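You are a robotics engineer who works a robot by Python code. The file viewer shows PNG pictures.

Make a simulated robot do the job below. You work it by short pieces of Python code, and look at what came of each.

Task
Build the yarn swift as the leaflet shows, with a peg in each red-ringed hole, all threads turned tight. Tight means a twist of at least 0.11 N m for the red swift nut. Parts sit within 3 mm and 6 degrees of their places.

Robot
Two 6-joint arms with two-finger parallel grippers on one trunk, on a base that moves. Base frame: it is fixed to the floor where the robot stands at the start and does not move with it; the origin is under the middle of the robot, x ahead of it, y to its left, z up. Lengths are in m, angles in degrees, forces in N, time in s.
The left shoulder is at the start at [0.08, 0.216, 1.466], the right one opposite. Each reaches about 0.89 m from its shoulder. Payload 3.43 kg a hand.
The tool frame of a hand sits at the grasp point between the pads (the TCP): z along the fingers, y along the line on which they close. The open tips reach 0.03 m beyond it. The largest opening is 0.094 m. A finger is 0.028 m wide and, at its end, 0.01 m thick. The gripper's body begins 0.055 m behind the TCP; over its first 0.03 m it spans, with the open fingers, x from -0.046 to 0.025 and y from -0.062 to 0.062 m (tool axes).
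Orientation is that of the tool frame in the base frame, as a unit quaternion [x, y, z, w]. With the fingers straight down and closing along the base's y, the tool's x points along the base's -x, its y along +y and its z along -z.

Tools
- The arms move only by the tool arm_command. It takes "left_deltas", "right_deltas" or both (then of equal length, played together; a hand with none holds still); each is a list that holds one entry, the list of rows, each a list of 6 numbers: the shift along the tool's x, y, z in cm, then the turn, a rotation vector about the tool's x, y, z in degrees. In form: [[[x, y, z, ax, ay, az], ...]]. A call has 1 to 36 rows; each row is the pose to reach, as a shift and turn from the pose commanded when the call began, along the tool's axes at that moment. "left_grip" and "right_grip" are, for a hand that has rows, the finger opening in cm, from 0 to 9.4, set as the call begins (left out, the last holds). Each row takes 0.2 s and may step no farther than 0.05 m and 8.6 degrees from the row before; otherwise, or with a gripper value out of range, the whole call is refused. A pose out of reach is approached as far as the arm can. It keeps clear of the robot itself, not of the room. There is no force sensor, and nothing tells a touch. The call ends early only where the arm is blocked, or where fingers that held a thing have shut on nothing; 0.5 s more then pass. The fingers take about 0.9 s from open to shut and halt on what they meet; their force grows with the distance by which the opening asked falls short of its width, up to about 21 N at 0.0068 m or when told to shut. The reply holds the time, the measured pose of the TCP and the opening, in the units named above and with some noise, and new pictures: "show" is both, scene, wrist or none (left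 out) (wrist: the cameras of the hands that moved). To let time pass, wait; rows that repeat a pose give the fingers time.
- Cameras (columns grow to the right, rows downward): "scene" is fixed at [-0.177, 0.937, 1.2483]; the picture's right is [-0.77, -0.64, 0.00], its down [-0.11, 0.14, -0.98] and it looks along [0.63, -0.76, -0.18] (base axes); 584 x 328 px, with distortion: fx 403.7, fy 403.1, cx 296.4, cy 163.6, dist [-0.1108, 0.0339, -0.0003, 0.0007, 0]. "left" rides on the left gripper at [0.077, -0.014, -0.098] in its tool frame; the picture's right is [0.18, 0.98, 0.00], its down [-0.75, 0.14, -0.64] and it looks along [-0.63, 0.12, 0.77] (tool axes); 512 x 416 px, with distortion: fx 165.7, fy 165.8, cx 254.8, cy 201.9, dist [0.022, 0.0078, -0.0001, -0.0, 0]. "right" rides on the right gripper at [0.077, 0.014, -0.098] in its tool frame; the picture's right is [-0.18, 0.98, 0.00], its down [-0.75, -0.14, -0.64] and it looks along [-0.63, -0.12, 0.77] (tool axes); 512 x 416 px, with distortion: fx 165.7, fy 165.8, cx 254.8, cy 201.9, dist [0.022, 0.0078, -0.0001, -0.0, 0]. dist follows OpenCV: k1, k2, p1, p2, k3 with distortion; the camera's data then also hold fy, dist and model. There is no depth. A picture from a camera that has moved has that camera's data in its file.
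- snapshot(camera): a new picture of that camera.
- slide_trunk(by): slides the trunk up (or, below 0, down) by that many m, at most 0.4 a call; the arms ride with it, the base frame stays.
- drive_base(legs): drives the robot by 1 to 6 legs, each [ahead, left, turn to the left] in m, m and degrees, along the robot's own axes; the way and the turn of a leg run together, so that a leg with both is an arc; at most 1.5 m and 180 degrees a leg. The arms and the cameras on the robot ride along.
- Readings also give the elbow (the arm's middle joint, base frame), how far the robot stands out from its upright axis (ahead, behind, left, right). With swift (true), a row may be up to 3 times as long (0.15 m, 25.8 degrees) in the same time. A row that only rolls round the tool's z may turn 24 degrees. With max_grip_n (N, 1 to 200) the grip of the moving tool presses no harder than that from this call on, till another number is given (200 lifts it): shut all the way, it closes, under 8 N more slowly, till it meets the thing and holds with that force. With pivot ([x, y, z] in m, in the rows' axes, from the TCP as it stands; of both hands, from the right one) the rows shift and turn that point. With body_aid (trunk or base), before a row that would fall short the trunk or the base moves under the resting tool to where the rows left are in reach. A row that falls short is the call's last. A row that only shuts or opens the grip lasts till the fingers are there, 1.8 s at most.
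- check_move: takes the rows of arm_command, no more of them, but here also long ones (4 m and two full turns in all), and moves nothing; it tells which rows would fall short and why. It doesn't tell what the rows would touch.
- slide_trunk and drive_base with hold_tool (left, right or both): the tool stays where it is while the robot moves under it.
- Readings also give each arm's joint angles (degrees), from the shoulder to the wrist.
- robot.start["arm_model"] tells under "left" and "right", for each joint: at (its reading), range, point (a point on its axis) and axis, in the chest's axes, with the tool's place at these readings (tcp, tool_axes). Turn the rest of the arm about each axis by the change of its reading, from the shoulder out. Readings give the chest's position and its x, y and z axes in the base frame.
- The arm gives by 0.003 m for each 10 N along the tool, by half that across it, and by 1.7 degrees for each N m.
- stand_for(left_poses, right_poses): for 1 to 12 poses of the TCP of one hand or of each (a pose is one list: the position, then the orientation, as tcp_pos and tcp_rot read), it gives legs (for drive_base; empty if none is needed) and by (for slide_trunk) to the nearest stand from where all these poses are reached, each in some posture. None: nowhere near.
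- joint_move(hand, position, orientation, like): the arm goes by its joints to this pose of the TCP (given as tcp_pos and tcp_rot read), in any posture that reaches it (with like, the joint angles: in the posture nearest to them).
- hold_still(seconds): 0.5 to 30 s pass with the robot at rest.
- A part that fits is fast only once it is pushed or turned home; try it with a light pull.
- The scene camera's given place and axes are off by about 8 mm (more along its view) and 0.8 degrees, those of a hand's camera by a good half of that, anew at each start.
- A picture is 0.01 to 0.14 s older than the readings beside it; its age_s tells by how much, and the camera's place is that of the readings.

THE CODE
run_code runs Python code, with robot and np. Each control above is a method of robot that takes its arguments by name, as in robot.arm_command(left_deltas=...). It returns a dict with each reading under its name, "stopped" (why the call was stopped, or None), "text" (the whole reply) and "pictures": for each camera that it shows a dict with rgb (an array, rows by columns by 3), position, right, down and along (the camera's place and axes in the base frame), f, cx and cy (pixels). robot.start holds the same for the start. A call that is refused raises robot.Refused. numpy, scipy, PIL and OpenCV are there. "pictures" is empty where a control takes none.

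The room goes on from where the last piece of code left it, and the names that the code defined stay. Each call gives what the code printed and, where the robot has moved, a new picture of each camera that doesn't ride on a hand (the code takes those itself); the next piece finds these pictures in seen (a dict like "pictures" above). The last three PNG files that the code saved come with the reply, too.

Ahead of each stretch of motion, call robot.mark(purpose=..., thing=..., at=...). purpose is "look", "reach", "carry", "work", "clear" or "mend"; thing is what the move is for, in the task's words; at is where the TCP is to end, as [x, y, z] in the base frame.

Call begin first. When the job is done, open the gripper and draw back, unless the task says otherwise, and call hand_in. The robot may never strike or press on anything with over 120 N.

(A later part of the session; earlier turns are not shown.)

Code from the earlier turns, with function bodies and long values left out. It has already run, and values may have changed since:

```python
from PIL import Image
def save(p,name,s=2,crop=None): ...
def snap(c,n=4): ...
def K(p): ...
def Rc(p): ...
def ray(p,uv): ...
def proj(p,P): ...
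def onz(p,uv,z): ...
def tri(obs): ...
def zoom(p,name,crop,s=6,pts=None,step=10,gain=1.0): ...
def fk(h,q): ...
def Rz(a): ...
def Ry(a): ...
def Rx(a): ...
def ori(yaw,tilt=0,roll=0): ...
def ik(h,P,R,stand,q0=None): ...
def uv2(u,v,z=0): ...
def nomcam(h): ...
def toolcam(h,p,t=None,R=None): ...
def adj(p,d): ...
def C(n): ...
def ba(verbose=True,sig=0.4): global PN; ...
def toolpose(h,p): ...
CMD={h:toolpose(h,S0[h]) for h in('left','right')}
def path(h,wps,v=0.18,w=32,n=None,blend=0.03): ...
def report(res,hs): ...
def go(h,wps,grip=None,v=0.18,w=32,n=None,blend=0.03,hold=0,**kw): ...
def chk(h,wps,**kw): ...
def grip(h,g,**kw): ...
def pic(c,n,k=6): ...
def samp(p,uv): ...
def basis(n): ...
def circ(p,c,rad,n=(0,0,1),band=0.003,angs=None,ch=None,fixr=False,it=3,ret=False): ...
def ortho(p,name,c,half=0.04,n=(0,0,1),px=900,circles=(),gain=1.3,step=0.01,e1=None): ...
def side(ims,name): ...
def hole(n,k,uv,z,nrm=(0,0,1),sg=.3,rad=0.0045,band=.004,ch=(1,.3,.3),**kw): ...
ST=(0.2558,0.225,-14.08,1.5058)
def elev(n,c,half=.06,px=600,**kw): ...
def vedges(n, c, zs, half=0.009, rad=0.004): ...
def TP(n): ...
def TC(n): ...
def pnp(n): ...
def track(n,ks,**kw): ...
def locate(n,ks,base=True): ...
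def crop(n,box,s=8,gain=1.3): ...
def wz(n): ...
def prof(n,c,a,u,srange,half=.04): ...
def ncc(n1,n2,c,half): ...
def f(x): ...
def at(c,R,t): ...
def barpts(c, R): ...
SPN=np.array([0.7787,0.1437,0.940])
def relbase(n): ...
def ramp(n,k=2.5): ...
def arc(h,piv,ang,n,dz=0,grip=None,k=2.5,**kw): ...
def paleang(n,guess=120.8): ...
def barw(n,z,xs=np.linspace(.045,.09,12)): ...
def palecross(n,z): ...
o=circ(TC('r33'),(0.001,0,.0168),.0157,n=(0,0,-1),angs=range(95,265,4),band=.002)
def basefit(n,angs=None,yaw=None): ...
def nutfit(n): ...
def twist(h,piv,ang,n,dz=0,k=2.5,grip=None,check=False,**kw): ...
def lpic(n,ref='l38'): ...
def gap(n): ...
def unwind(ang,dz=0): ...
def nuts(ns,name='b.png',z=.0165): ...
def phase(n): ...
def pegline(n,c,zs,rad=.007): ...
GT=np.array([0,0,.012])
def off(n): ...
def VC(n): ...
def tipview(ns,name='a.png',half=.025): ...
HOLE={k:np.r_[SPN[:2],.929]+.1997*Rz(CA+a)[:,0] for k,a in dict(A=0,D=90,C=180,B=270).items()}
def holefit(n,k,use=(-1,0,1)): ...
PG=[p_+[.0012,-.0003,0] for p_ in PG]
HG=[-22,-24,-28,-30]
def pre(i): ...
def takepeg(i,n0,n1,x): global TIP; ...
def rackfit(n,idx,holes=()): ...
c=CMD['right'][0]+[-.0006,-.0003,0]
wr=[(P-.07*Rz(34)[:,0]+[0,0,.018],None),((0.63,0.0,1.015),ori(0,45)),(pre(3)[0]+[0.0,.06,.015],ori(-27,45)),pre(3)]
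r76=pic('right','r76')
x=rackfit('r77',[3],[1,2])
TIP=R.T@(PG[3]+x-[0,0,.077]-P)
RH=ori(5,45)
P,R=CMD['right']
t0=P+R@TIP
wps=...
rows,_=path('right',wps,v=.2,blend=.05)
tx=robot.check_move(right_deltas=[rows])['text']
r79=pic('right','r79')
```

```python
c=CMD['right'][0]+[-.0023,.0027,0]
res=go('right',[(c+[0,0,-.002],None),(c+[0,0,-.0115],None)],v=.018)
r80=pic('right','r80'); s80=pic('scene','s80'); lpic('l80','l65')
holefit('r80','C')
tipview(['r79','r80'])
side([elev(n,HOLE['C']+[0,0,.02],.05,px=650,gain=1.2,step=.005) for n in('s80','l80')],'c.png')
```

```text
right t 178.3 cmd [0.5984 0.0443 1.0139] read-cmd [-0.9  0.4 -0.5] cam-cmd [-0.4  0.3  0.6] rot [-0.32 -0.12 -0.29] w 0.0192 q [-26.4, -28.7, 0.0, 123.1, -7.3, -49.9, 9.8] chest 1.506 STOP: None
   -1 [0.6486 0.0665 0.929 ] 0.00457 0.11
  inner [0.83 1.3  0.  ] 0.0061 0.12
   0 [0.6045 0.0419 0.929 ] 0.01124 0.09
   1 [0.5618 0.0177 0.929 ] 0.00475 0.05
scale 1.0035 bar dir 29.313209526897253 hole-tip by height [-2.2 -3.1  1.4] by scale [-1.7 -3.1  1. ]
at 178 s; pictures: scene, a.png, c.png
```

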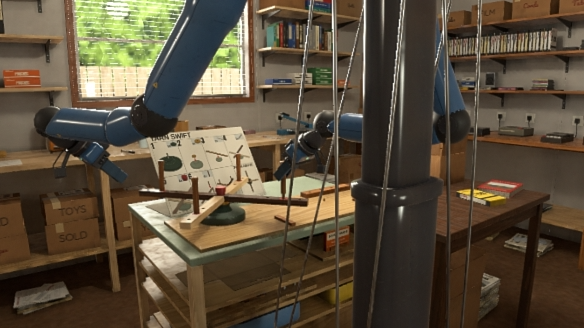

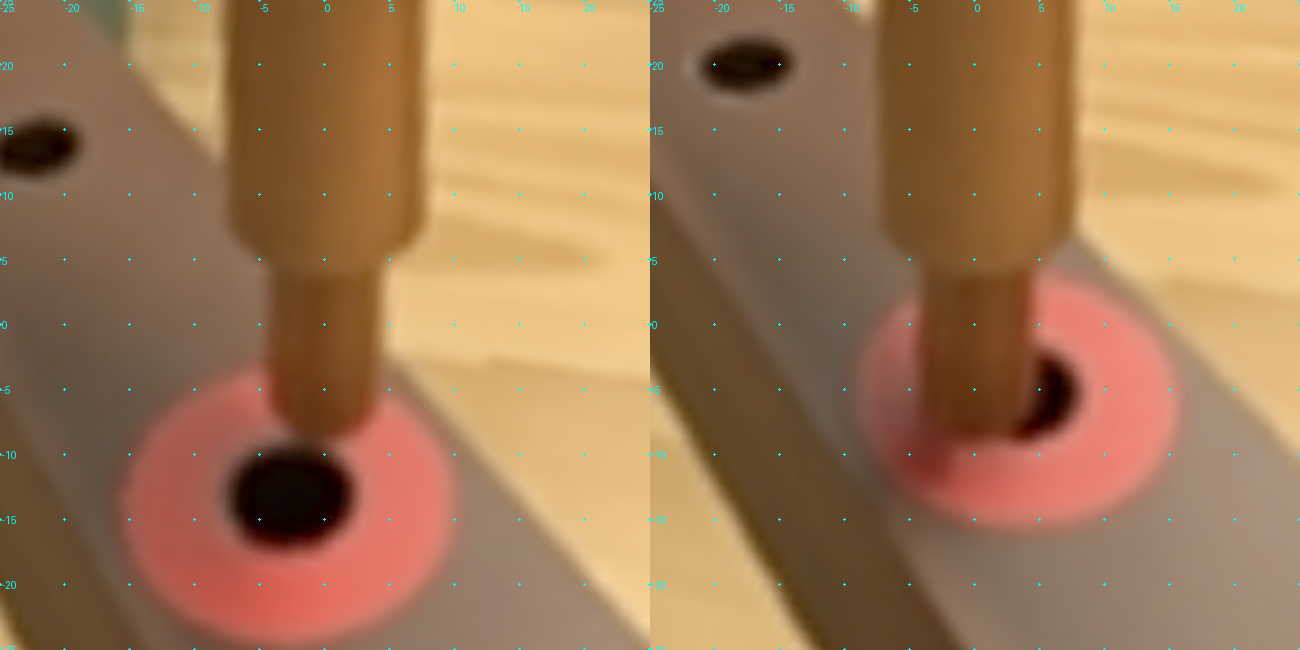

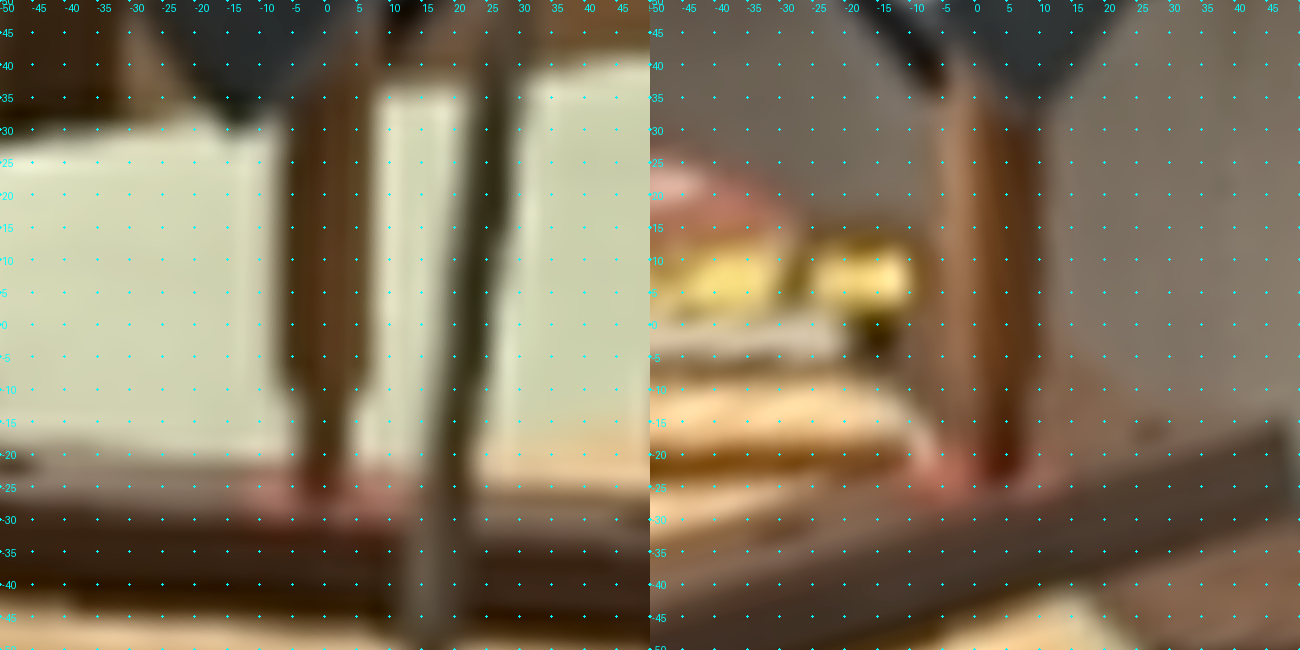

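```python
c=CMD['right'][0]
robot.mark(purpose='mend',thing='peg',at=list(c+[0,-.002,.0065]))
res=go('right',[(c+[0,0,.0055],None),(c+[.0004,-.0022,.0065],None)],v=.02)
r81=pic('right','r81'); s81=pic('scene','s81'); lpic('l81','l65')
holefit('r81','C')
tipview(['r80','r81'])
side([elev(n,HOLE['C']+[0,0,.02],.05,px=650,gain=1.2,step=.005) for n in('s81','l81')],'c.png')
side([crop(n,(130,145,320,240),3.6) for n in('s79','s81')],'b.png')
```

```text
right t 179.4 cmd [0.5988 0.0421 1.0204] read-cmd [-1.6  0.6 -0.5] cam-cmd [-0.6  0.6  0.7] rot [-0.23  0.02 -0.26] w 0.0192 q [-25.6, -28.8, 0.0, 124.3, -6.4, -50.9, 8.6] chest 1.506 STOP: None
   -1 [0.6553 0.0677 0.929 ] 0.00454 0.14
  inner [0.09 0.14 0.  ] 0.00539 0.09
   0 [0.6115 0.0421 0.929 ] 0.01176 0.08
   1 [0.5676 0.0163 0.929 ] 0.00499 0.05
scale 0.9837 bar dir 30.370615328182822 hole-tip by height [ 4.9 -1.  -5.2] by scale [ 2.7 -1.  -3.4]
at 179 s; pictures: scene, a.png, c.png, b.png
```

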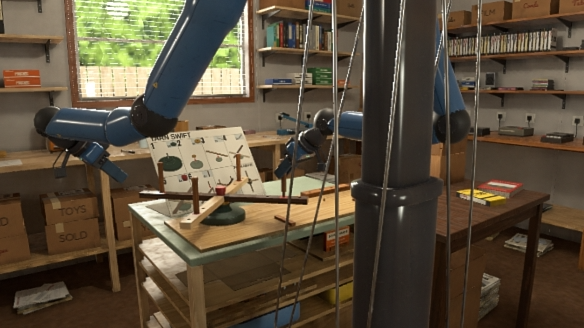

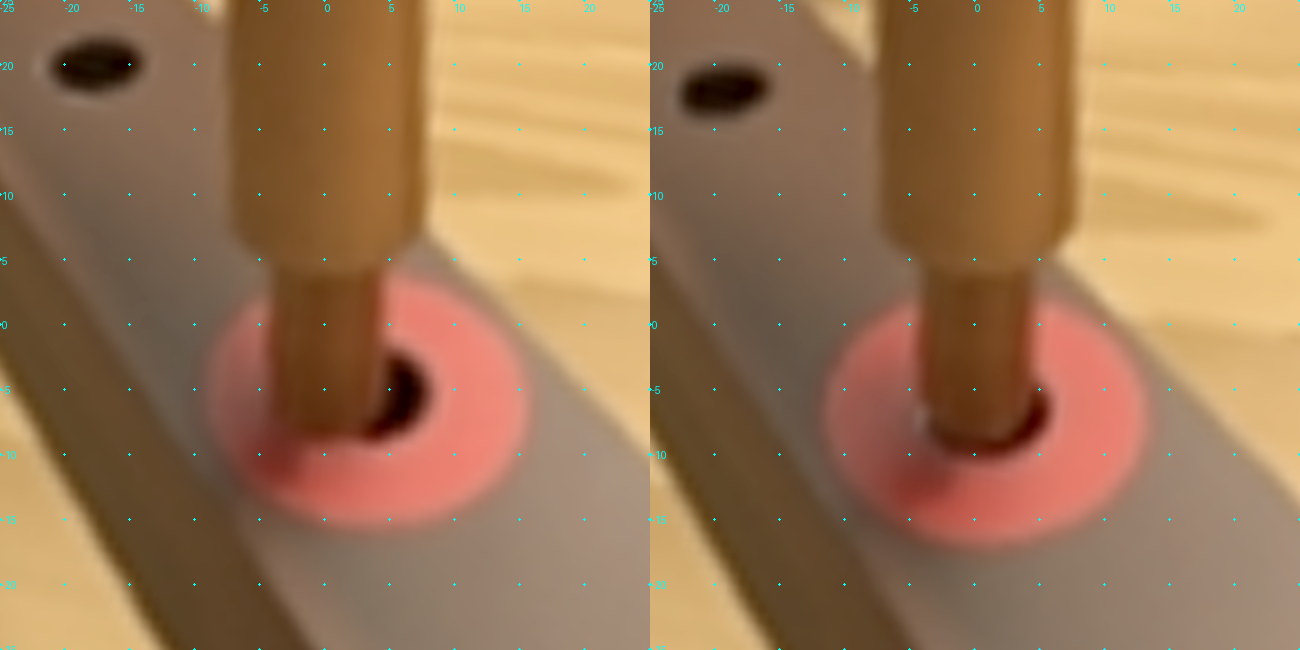

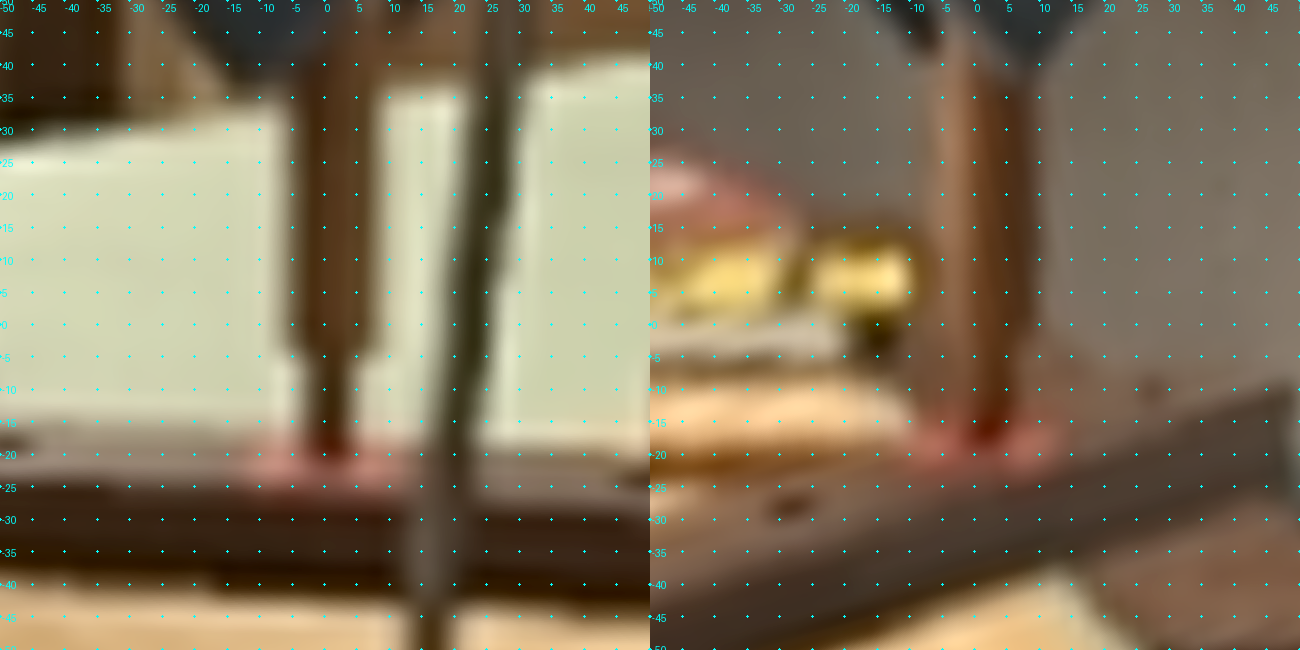

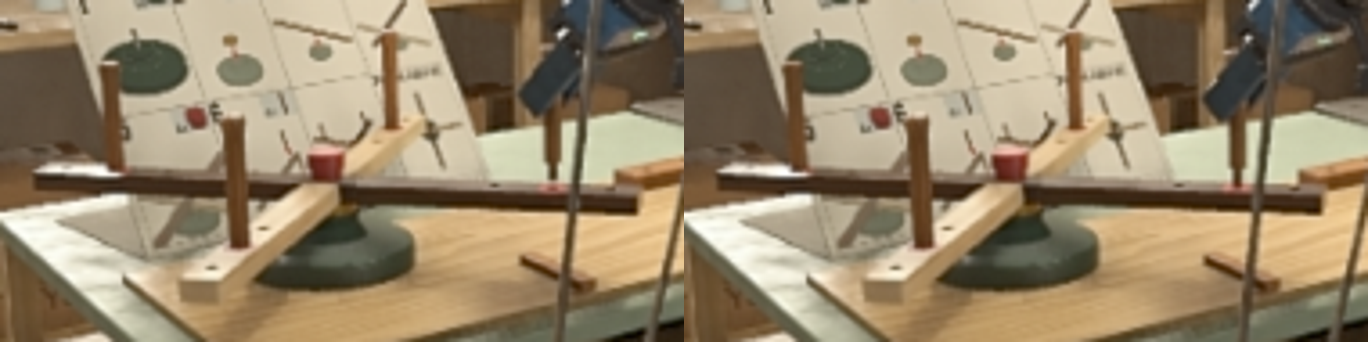

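```python
c=CMD['right'][0]+[.0009,-.0009,0]
robot.mark(purpose='work',thing='peg',at=list(c+[0,0,-.018]))
res=go('right',[(c+[0,0,-.0005],None),(c+[0,0,-.0075],None)],v=.015)
r82=pic('right','r82'); s82=pic('scene','s82'); lpic('l82','l65')
holefit('r82','C')
tipview(['r81','r82'])
side([elev(n,HOLE['C']+[0,0,.02],.05,px=650,gain=1.2,step=.005) for n in('s82','l82')],'c.png')
```

```text
right t 180.6 cmd [0.5997 0.0412 1.0129] read-cmd [-0.5  1.3 -1.8] cam-cmd [ 0.2  0.7 -1.3] rot [-0.38  0.02 -0.27] w 0.0192 q [-25.3, -28.5, 0.0, 122.8, -6.3, -49.6, 8.5] chest 1.506 STOP: None
   -1 [0.6519 0.0672 0.929 ] 0.00452 0.14
  inner [-0.05  0.19  0.  ] 0.00509 0.09
   0 [0.6089 0.0418 0.929 ] 0.01142 0.13
   1 [0.5659 0.0167 0.929 ] 0.00491 0.05
scale 1.0018 bar dir 30.422112603849484 hole-tip by height [ 0.6 -0.3  4.3] by scale [ 0.8 -0.3  4.1]
at 181 s; pictures: scene, a.png, c.png
```

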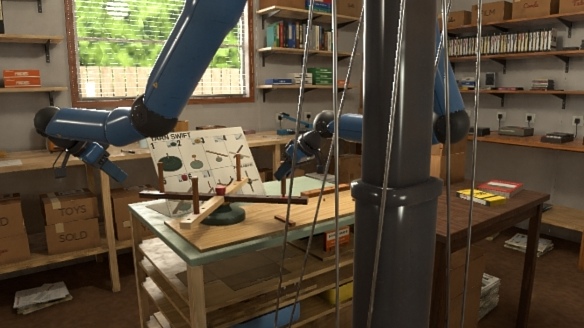

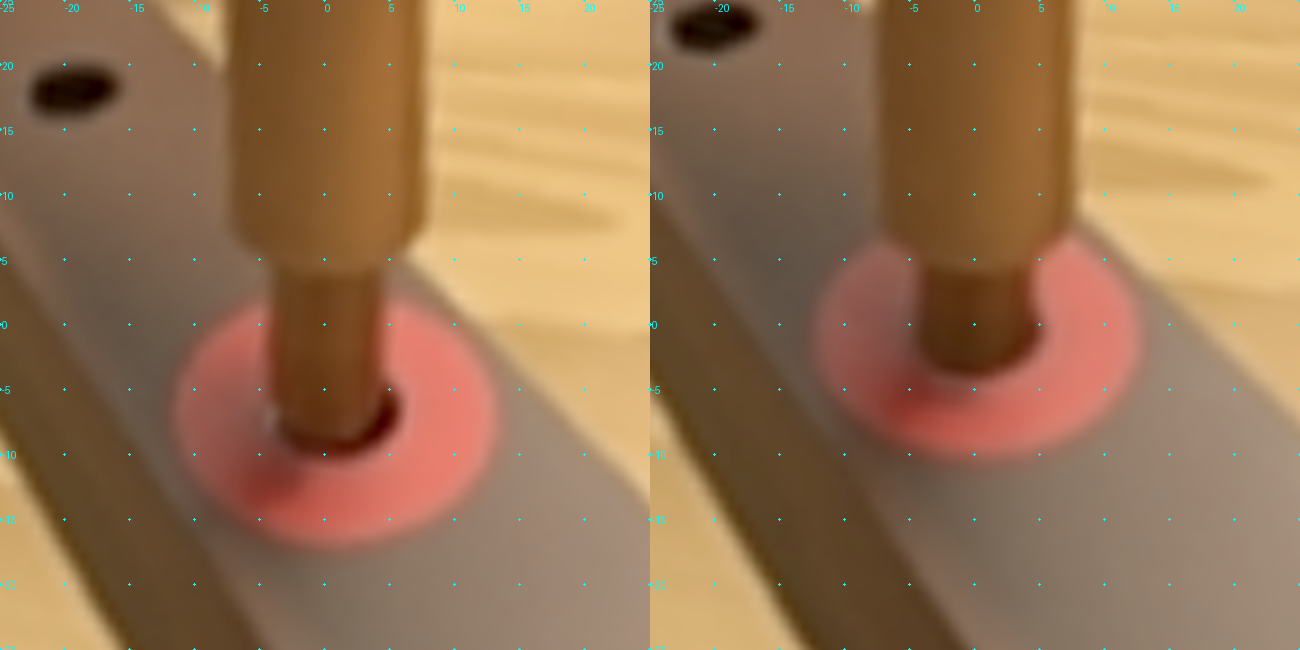

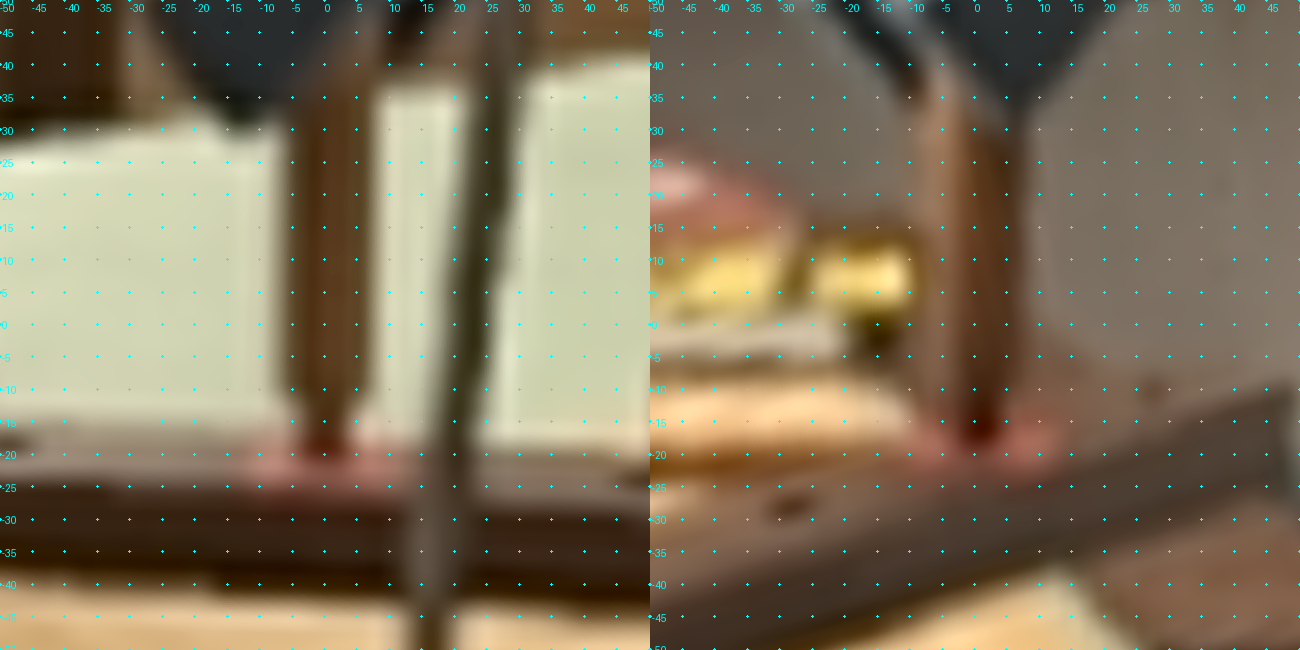

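```python
res=go('right',[(CMD['right'][0]+[0,-.0002,-.0108],None)],v=.02)
r83=pic('right','r83')
robot.mark(purpose='clear',thing='peg',at=[0.53,-0.13,1.05])
res=grip('right',3.4)
r84=pic('right','r84')
P,R=CMD['right']
wr=[(P-.055*Rz(5)[:,0]+[0,0,.03],None),((0.53,-0.13,1.05),ori(-5,45))]
rows,_=path('right',wr,v=.14,blend=.012); tx=robot.check_move(right_deltas=[rows])['text']; print(tx); assert tx.startswith('every')
res=go('right',wr,v=.14,blend=.012,grip=6)
r85=pic('right','r85'); s85=pic('scene','s85',10); lpic('l85','l65')
tipview(['r83','r84'])
zoom(s85,'b.png',(125,115,355,255),6,step=1000,gain=1.2)
ims=[elev('s85',HOLE[k]+[0,0,.04],.07,px=340,gain=1.2,step=.02) for k in 'ABCD']; ims2=[elev('l85',HOLE['A']+[0,0,.04],.07,px=340,step=.02),elev('r85',HOLE['B']+[0,0,.04],.07,px=340,step=.02),elev('l85',HOLE['C']+[0,0,.04],.07,px=340,step=.02),elev('l85',HOLE['D']+[0,0,.04],.07,px=340,step=.02)]
ims3=[elev(n,SPN-[0,0,.01],.04,px=340,step=.01) for n in('s52','s85','l85','r85')]
o=Image.new('RGB',(1360,1020))
for j,row in enumerate((ims,ims2,ims3)):
    for i,im in enumerate(row): o.paste(im,(340*i,340*j))
o.save('c.png')
```

```text
right t 181.9 cmd [0.5997 0.041  1.0021] read-cmd [ 0.6  0.4 -0.4] cam-cmd [ 0.3 -0.5  0.7] rot [-0.32 -0.01 -0.26] w 0.0192 q [-25.0, -28.4, 0.0, 120.9, -6.2, -47.8, 8.3] chest 1.506 STOP: None
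right t 182.6 cmd [0.5997 0.041  1.0021] read-cmd [ 0.8  0.4 -0.7] cam-cmd [ 0.5 -0.5  0.5] rot [-0.33  0.01 -0.26] w 0.0342 q [-25.0, -28.4, 0.0, 120.8, -6.2, -47.8, 8.4] chest 1.506 STOP: None
right hand would fall short: row 8, 9, 10, 11 (row 8: the arm would meet the robot's body; short by 0.01 m and 1.0 degrees; no clear posture reaches the last pose from here; it does with the base -0.1 m ahead and 0.0 to the left; it does with the tool turned by [-11.0, 1.0, -11.0] degrees about the base axes; with body_aid the robot looks for a place from which the rows are in reach)
Traceback (most recent call last):
  File "code81", line 9, in <module>
    rows,_=path('right',wr,v=.14,blend=.012); tx=robot.check_move(right_deltas=[rows])['text']; print(tx); assert tx.startswith('every')
                                                                                                                  ~~~~~~~~~~~~~^^^^^^^^^
AssertionError
at 183 s; pictures: scene
```

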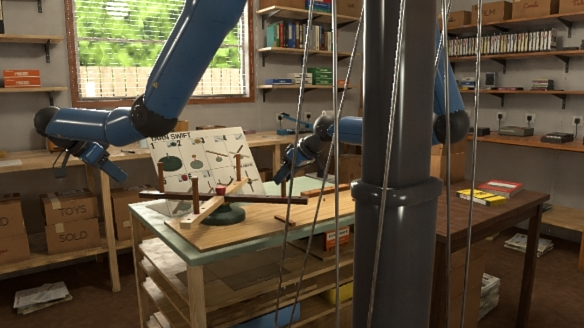

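```python
robot.mark(purpose='clear',thing='peg',at=[0.57,-0.12,1.08])
wr=[(P-.045*Rz(5)[:,0]+[0,0,.05],None),((0.57,-0.12,1.08),ori(-18,45))]
rows,_=path('right',wr,v=.14,blend=.012); tx=robot.check_move(right_deltas=[rows])['text']; print(tx); assert tx.startswith('every')
res=go('right',wr,v=.14,blend=.012,grip=6)
r85=pic('right','r85'); s85=pic('scene','s85',10); lpic('l85','l65')
tipview(['r83','r84'])
zoom(s85,'b.png',(125,115,355,255),6,step=1000,gain=1.2)
ims=[elev('s85',HOLE[k]+[0,0,.04],.07,px=340,gain=1.2,step=.02) for k in 'ABCD']; ims2=[elev('l85',HOLE['A']+[0,0,.04],.07,px=340,step=.02),elev('r85',HOLE['B']+[0,0,.04],.07,px=340,step=.02),elev('l85',HOLE['C']+[0,0,.04],.07,px=340,step=.02),elev('l85',HOLE['D']+[0,0,.04],.07,px=340,step=.02)]
ims3=[elev(n,SPN-[0,0,.01],.04,px=340,step=.01) for n in('s52','s85','l85','r85')]
o=Image.new('RGB',(1360,1020))
for j,row in enumerate((ims,ims2,ims3)):
    for i,im in enumerate(row): o.paste(im,(340*i,340*j))
o.save('c.png')
```

```text
every row is in reach
right t 185.4 cmd [ 0.57 -0.12  1.08] read-cmd [-2.4  0.8 -0.9] cam-cmd [-3.  -0.1  1.1] rot [-0.02  0.01 -0.29] w 0.0602 q [11.2, -30.0, 0.0, 135.8, 5.7, -61.0, -7.7] chest 1.506 STOP: None
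at 185 s; pictures: scene, a.png, b.png, c.png
```

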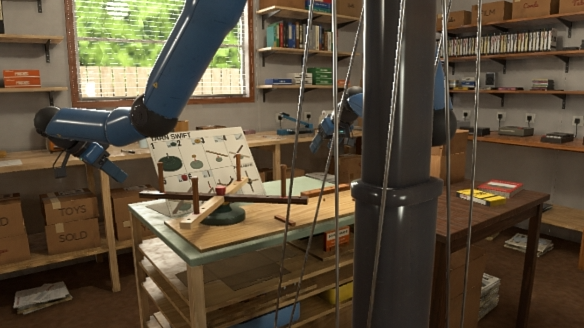

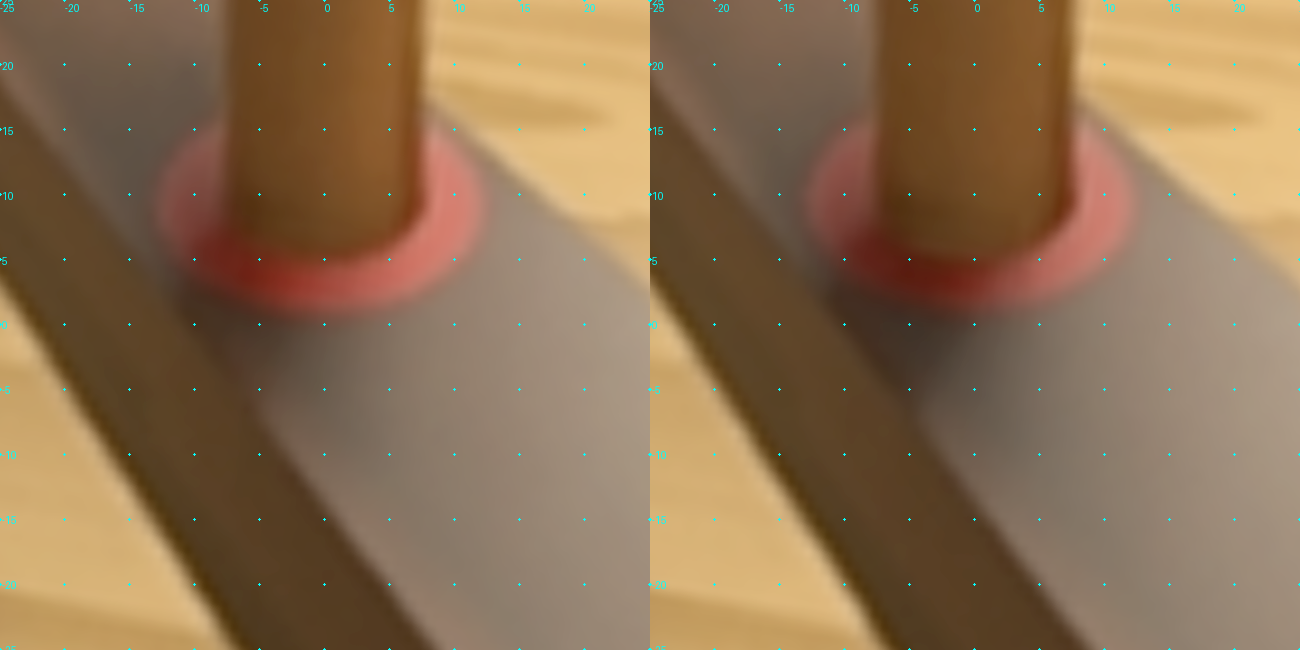

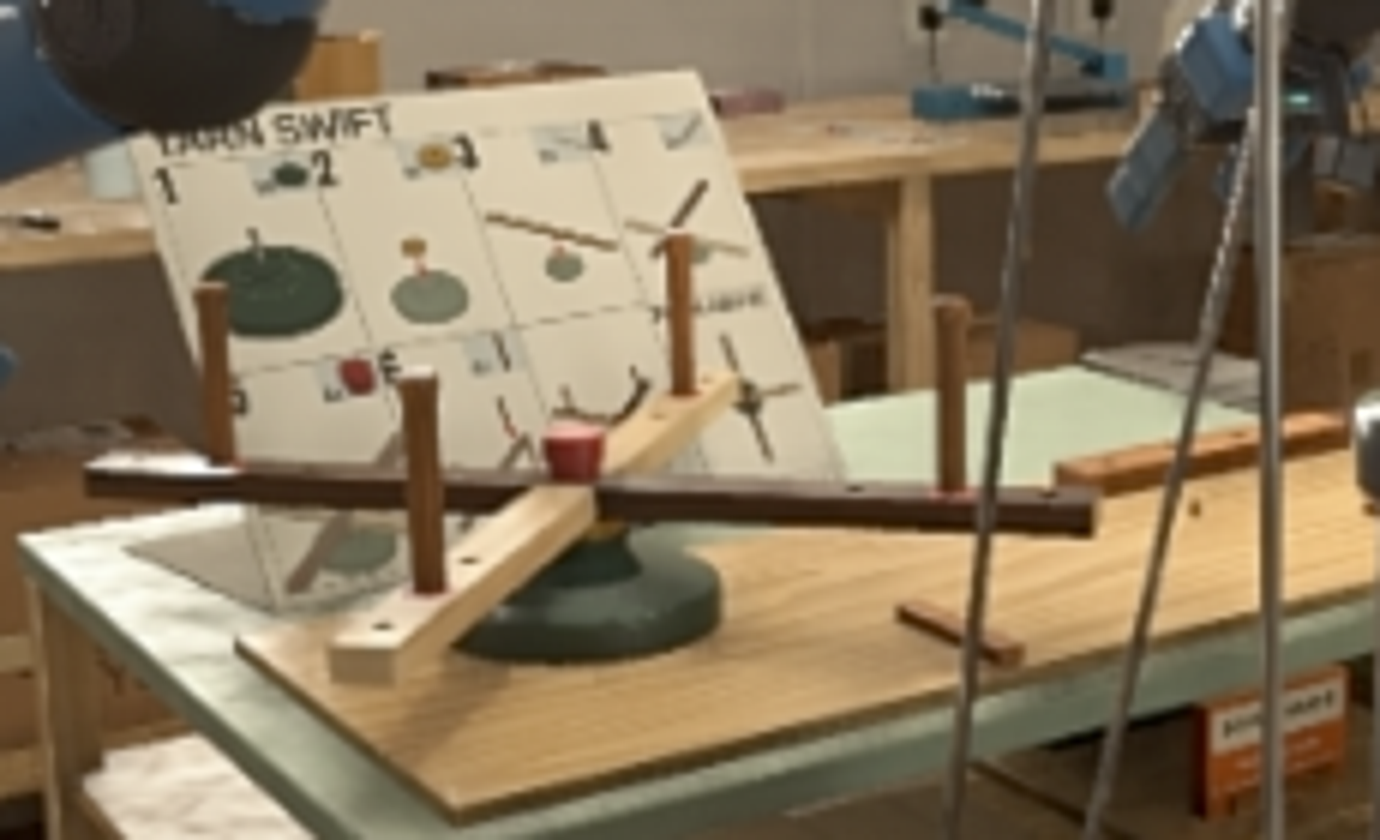

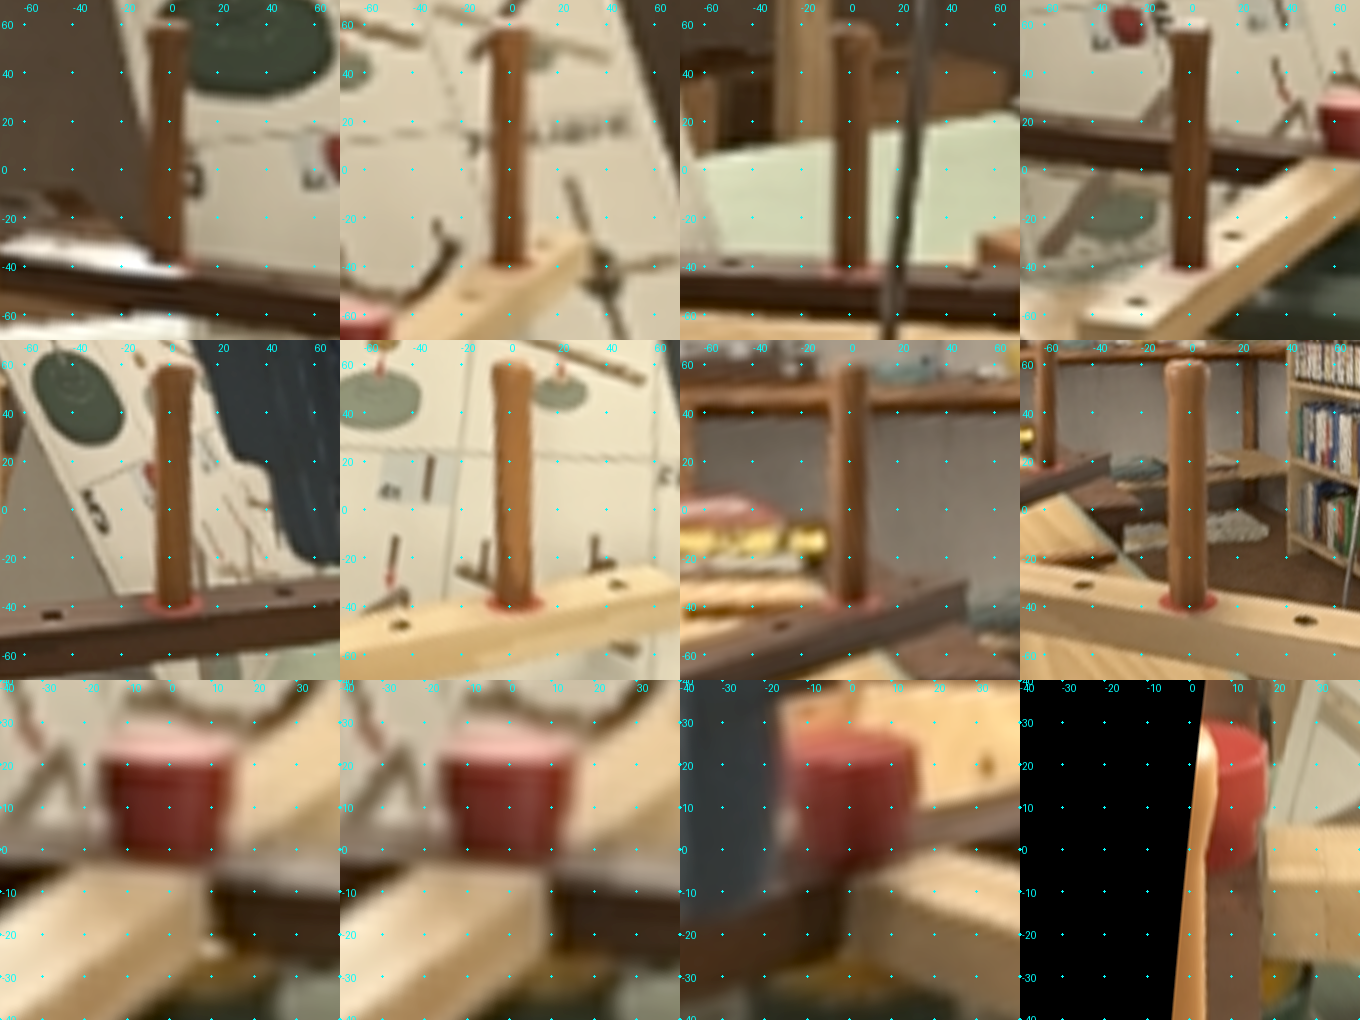

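Request:
hand_in()

```text
Handed in.
```

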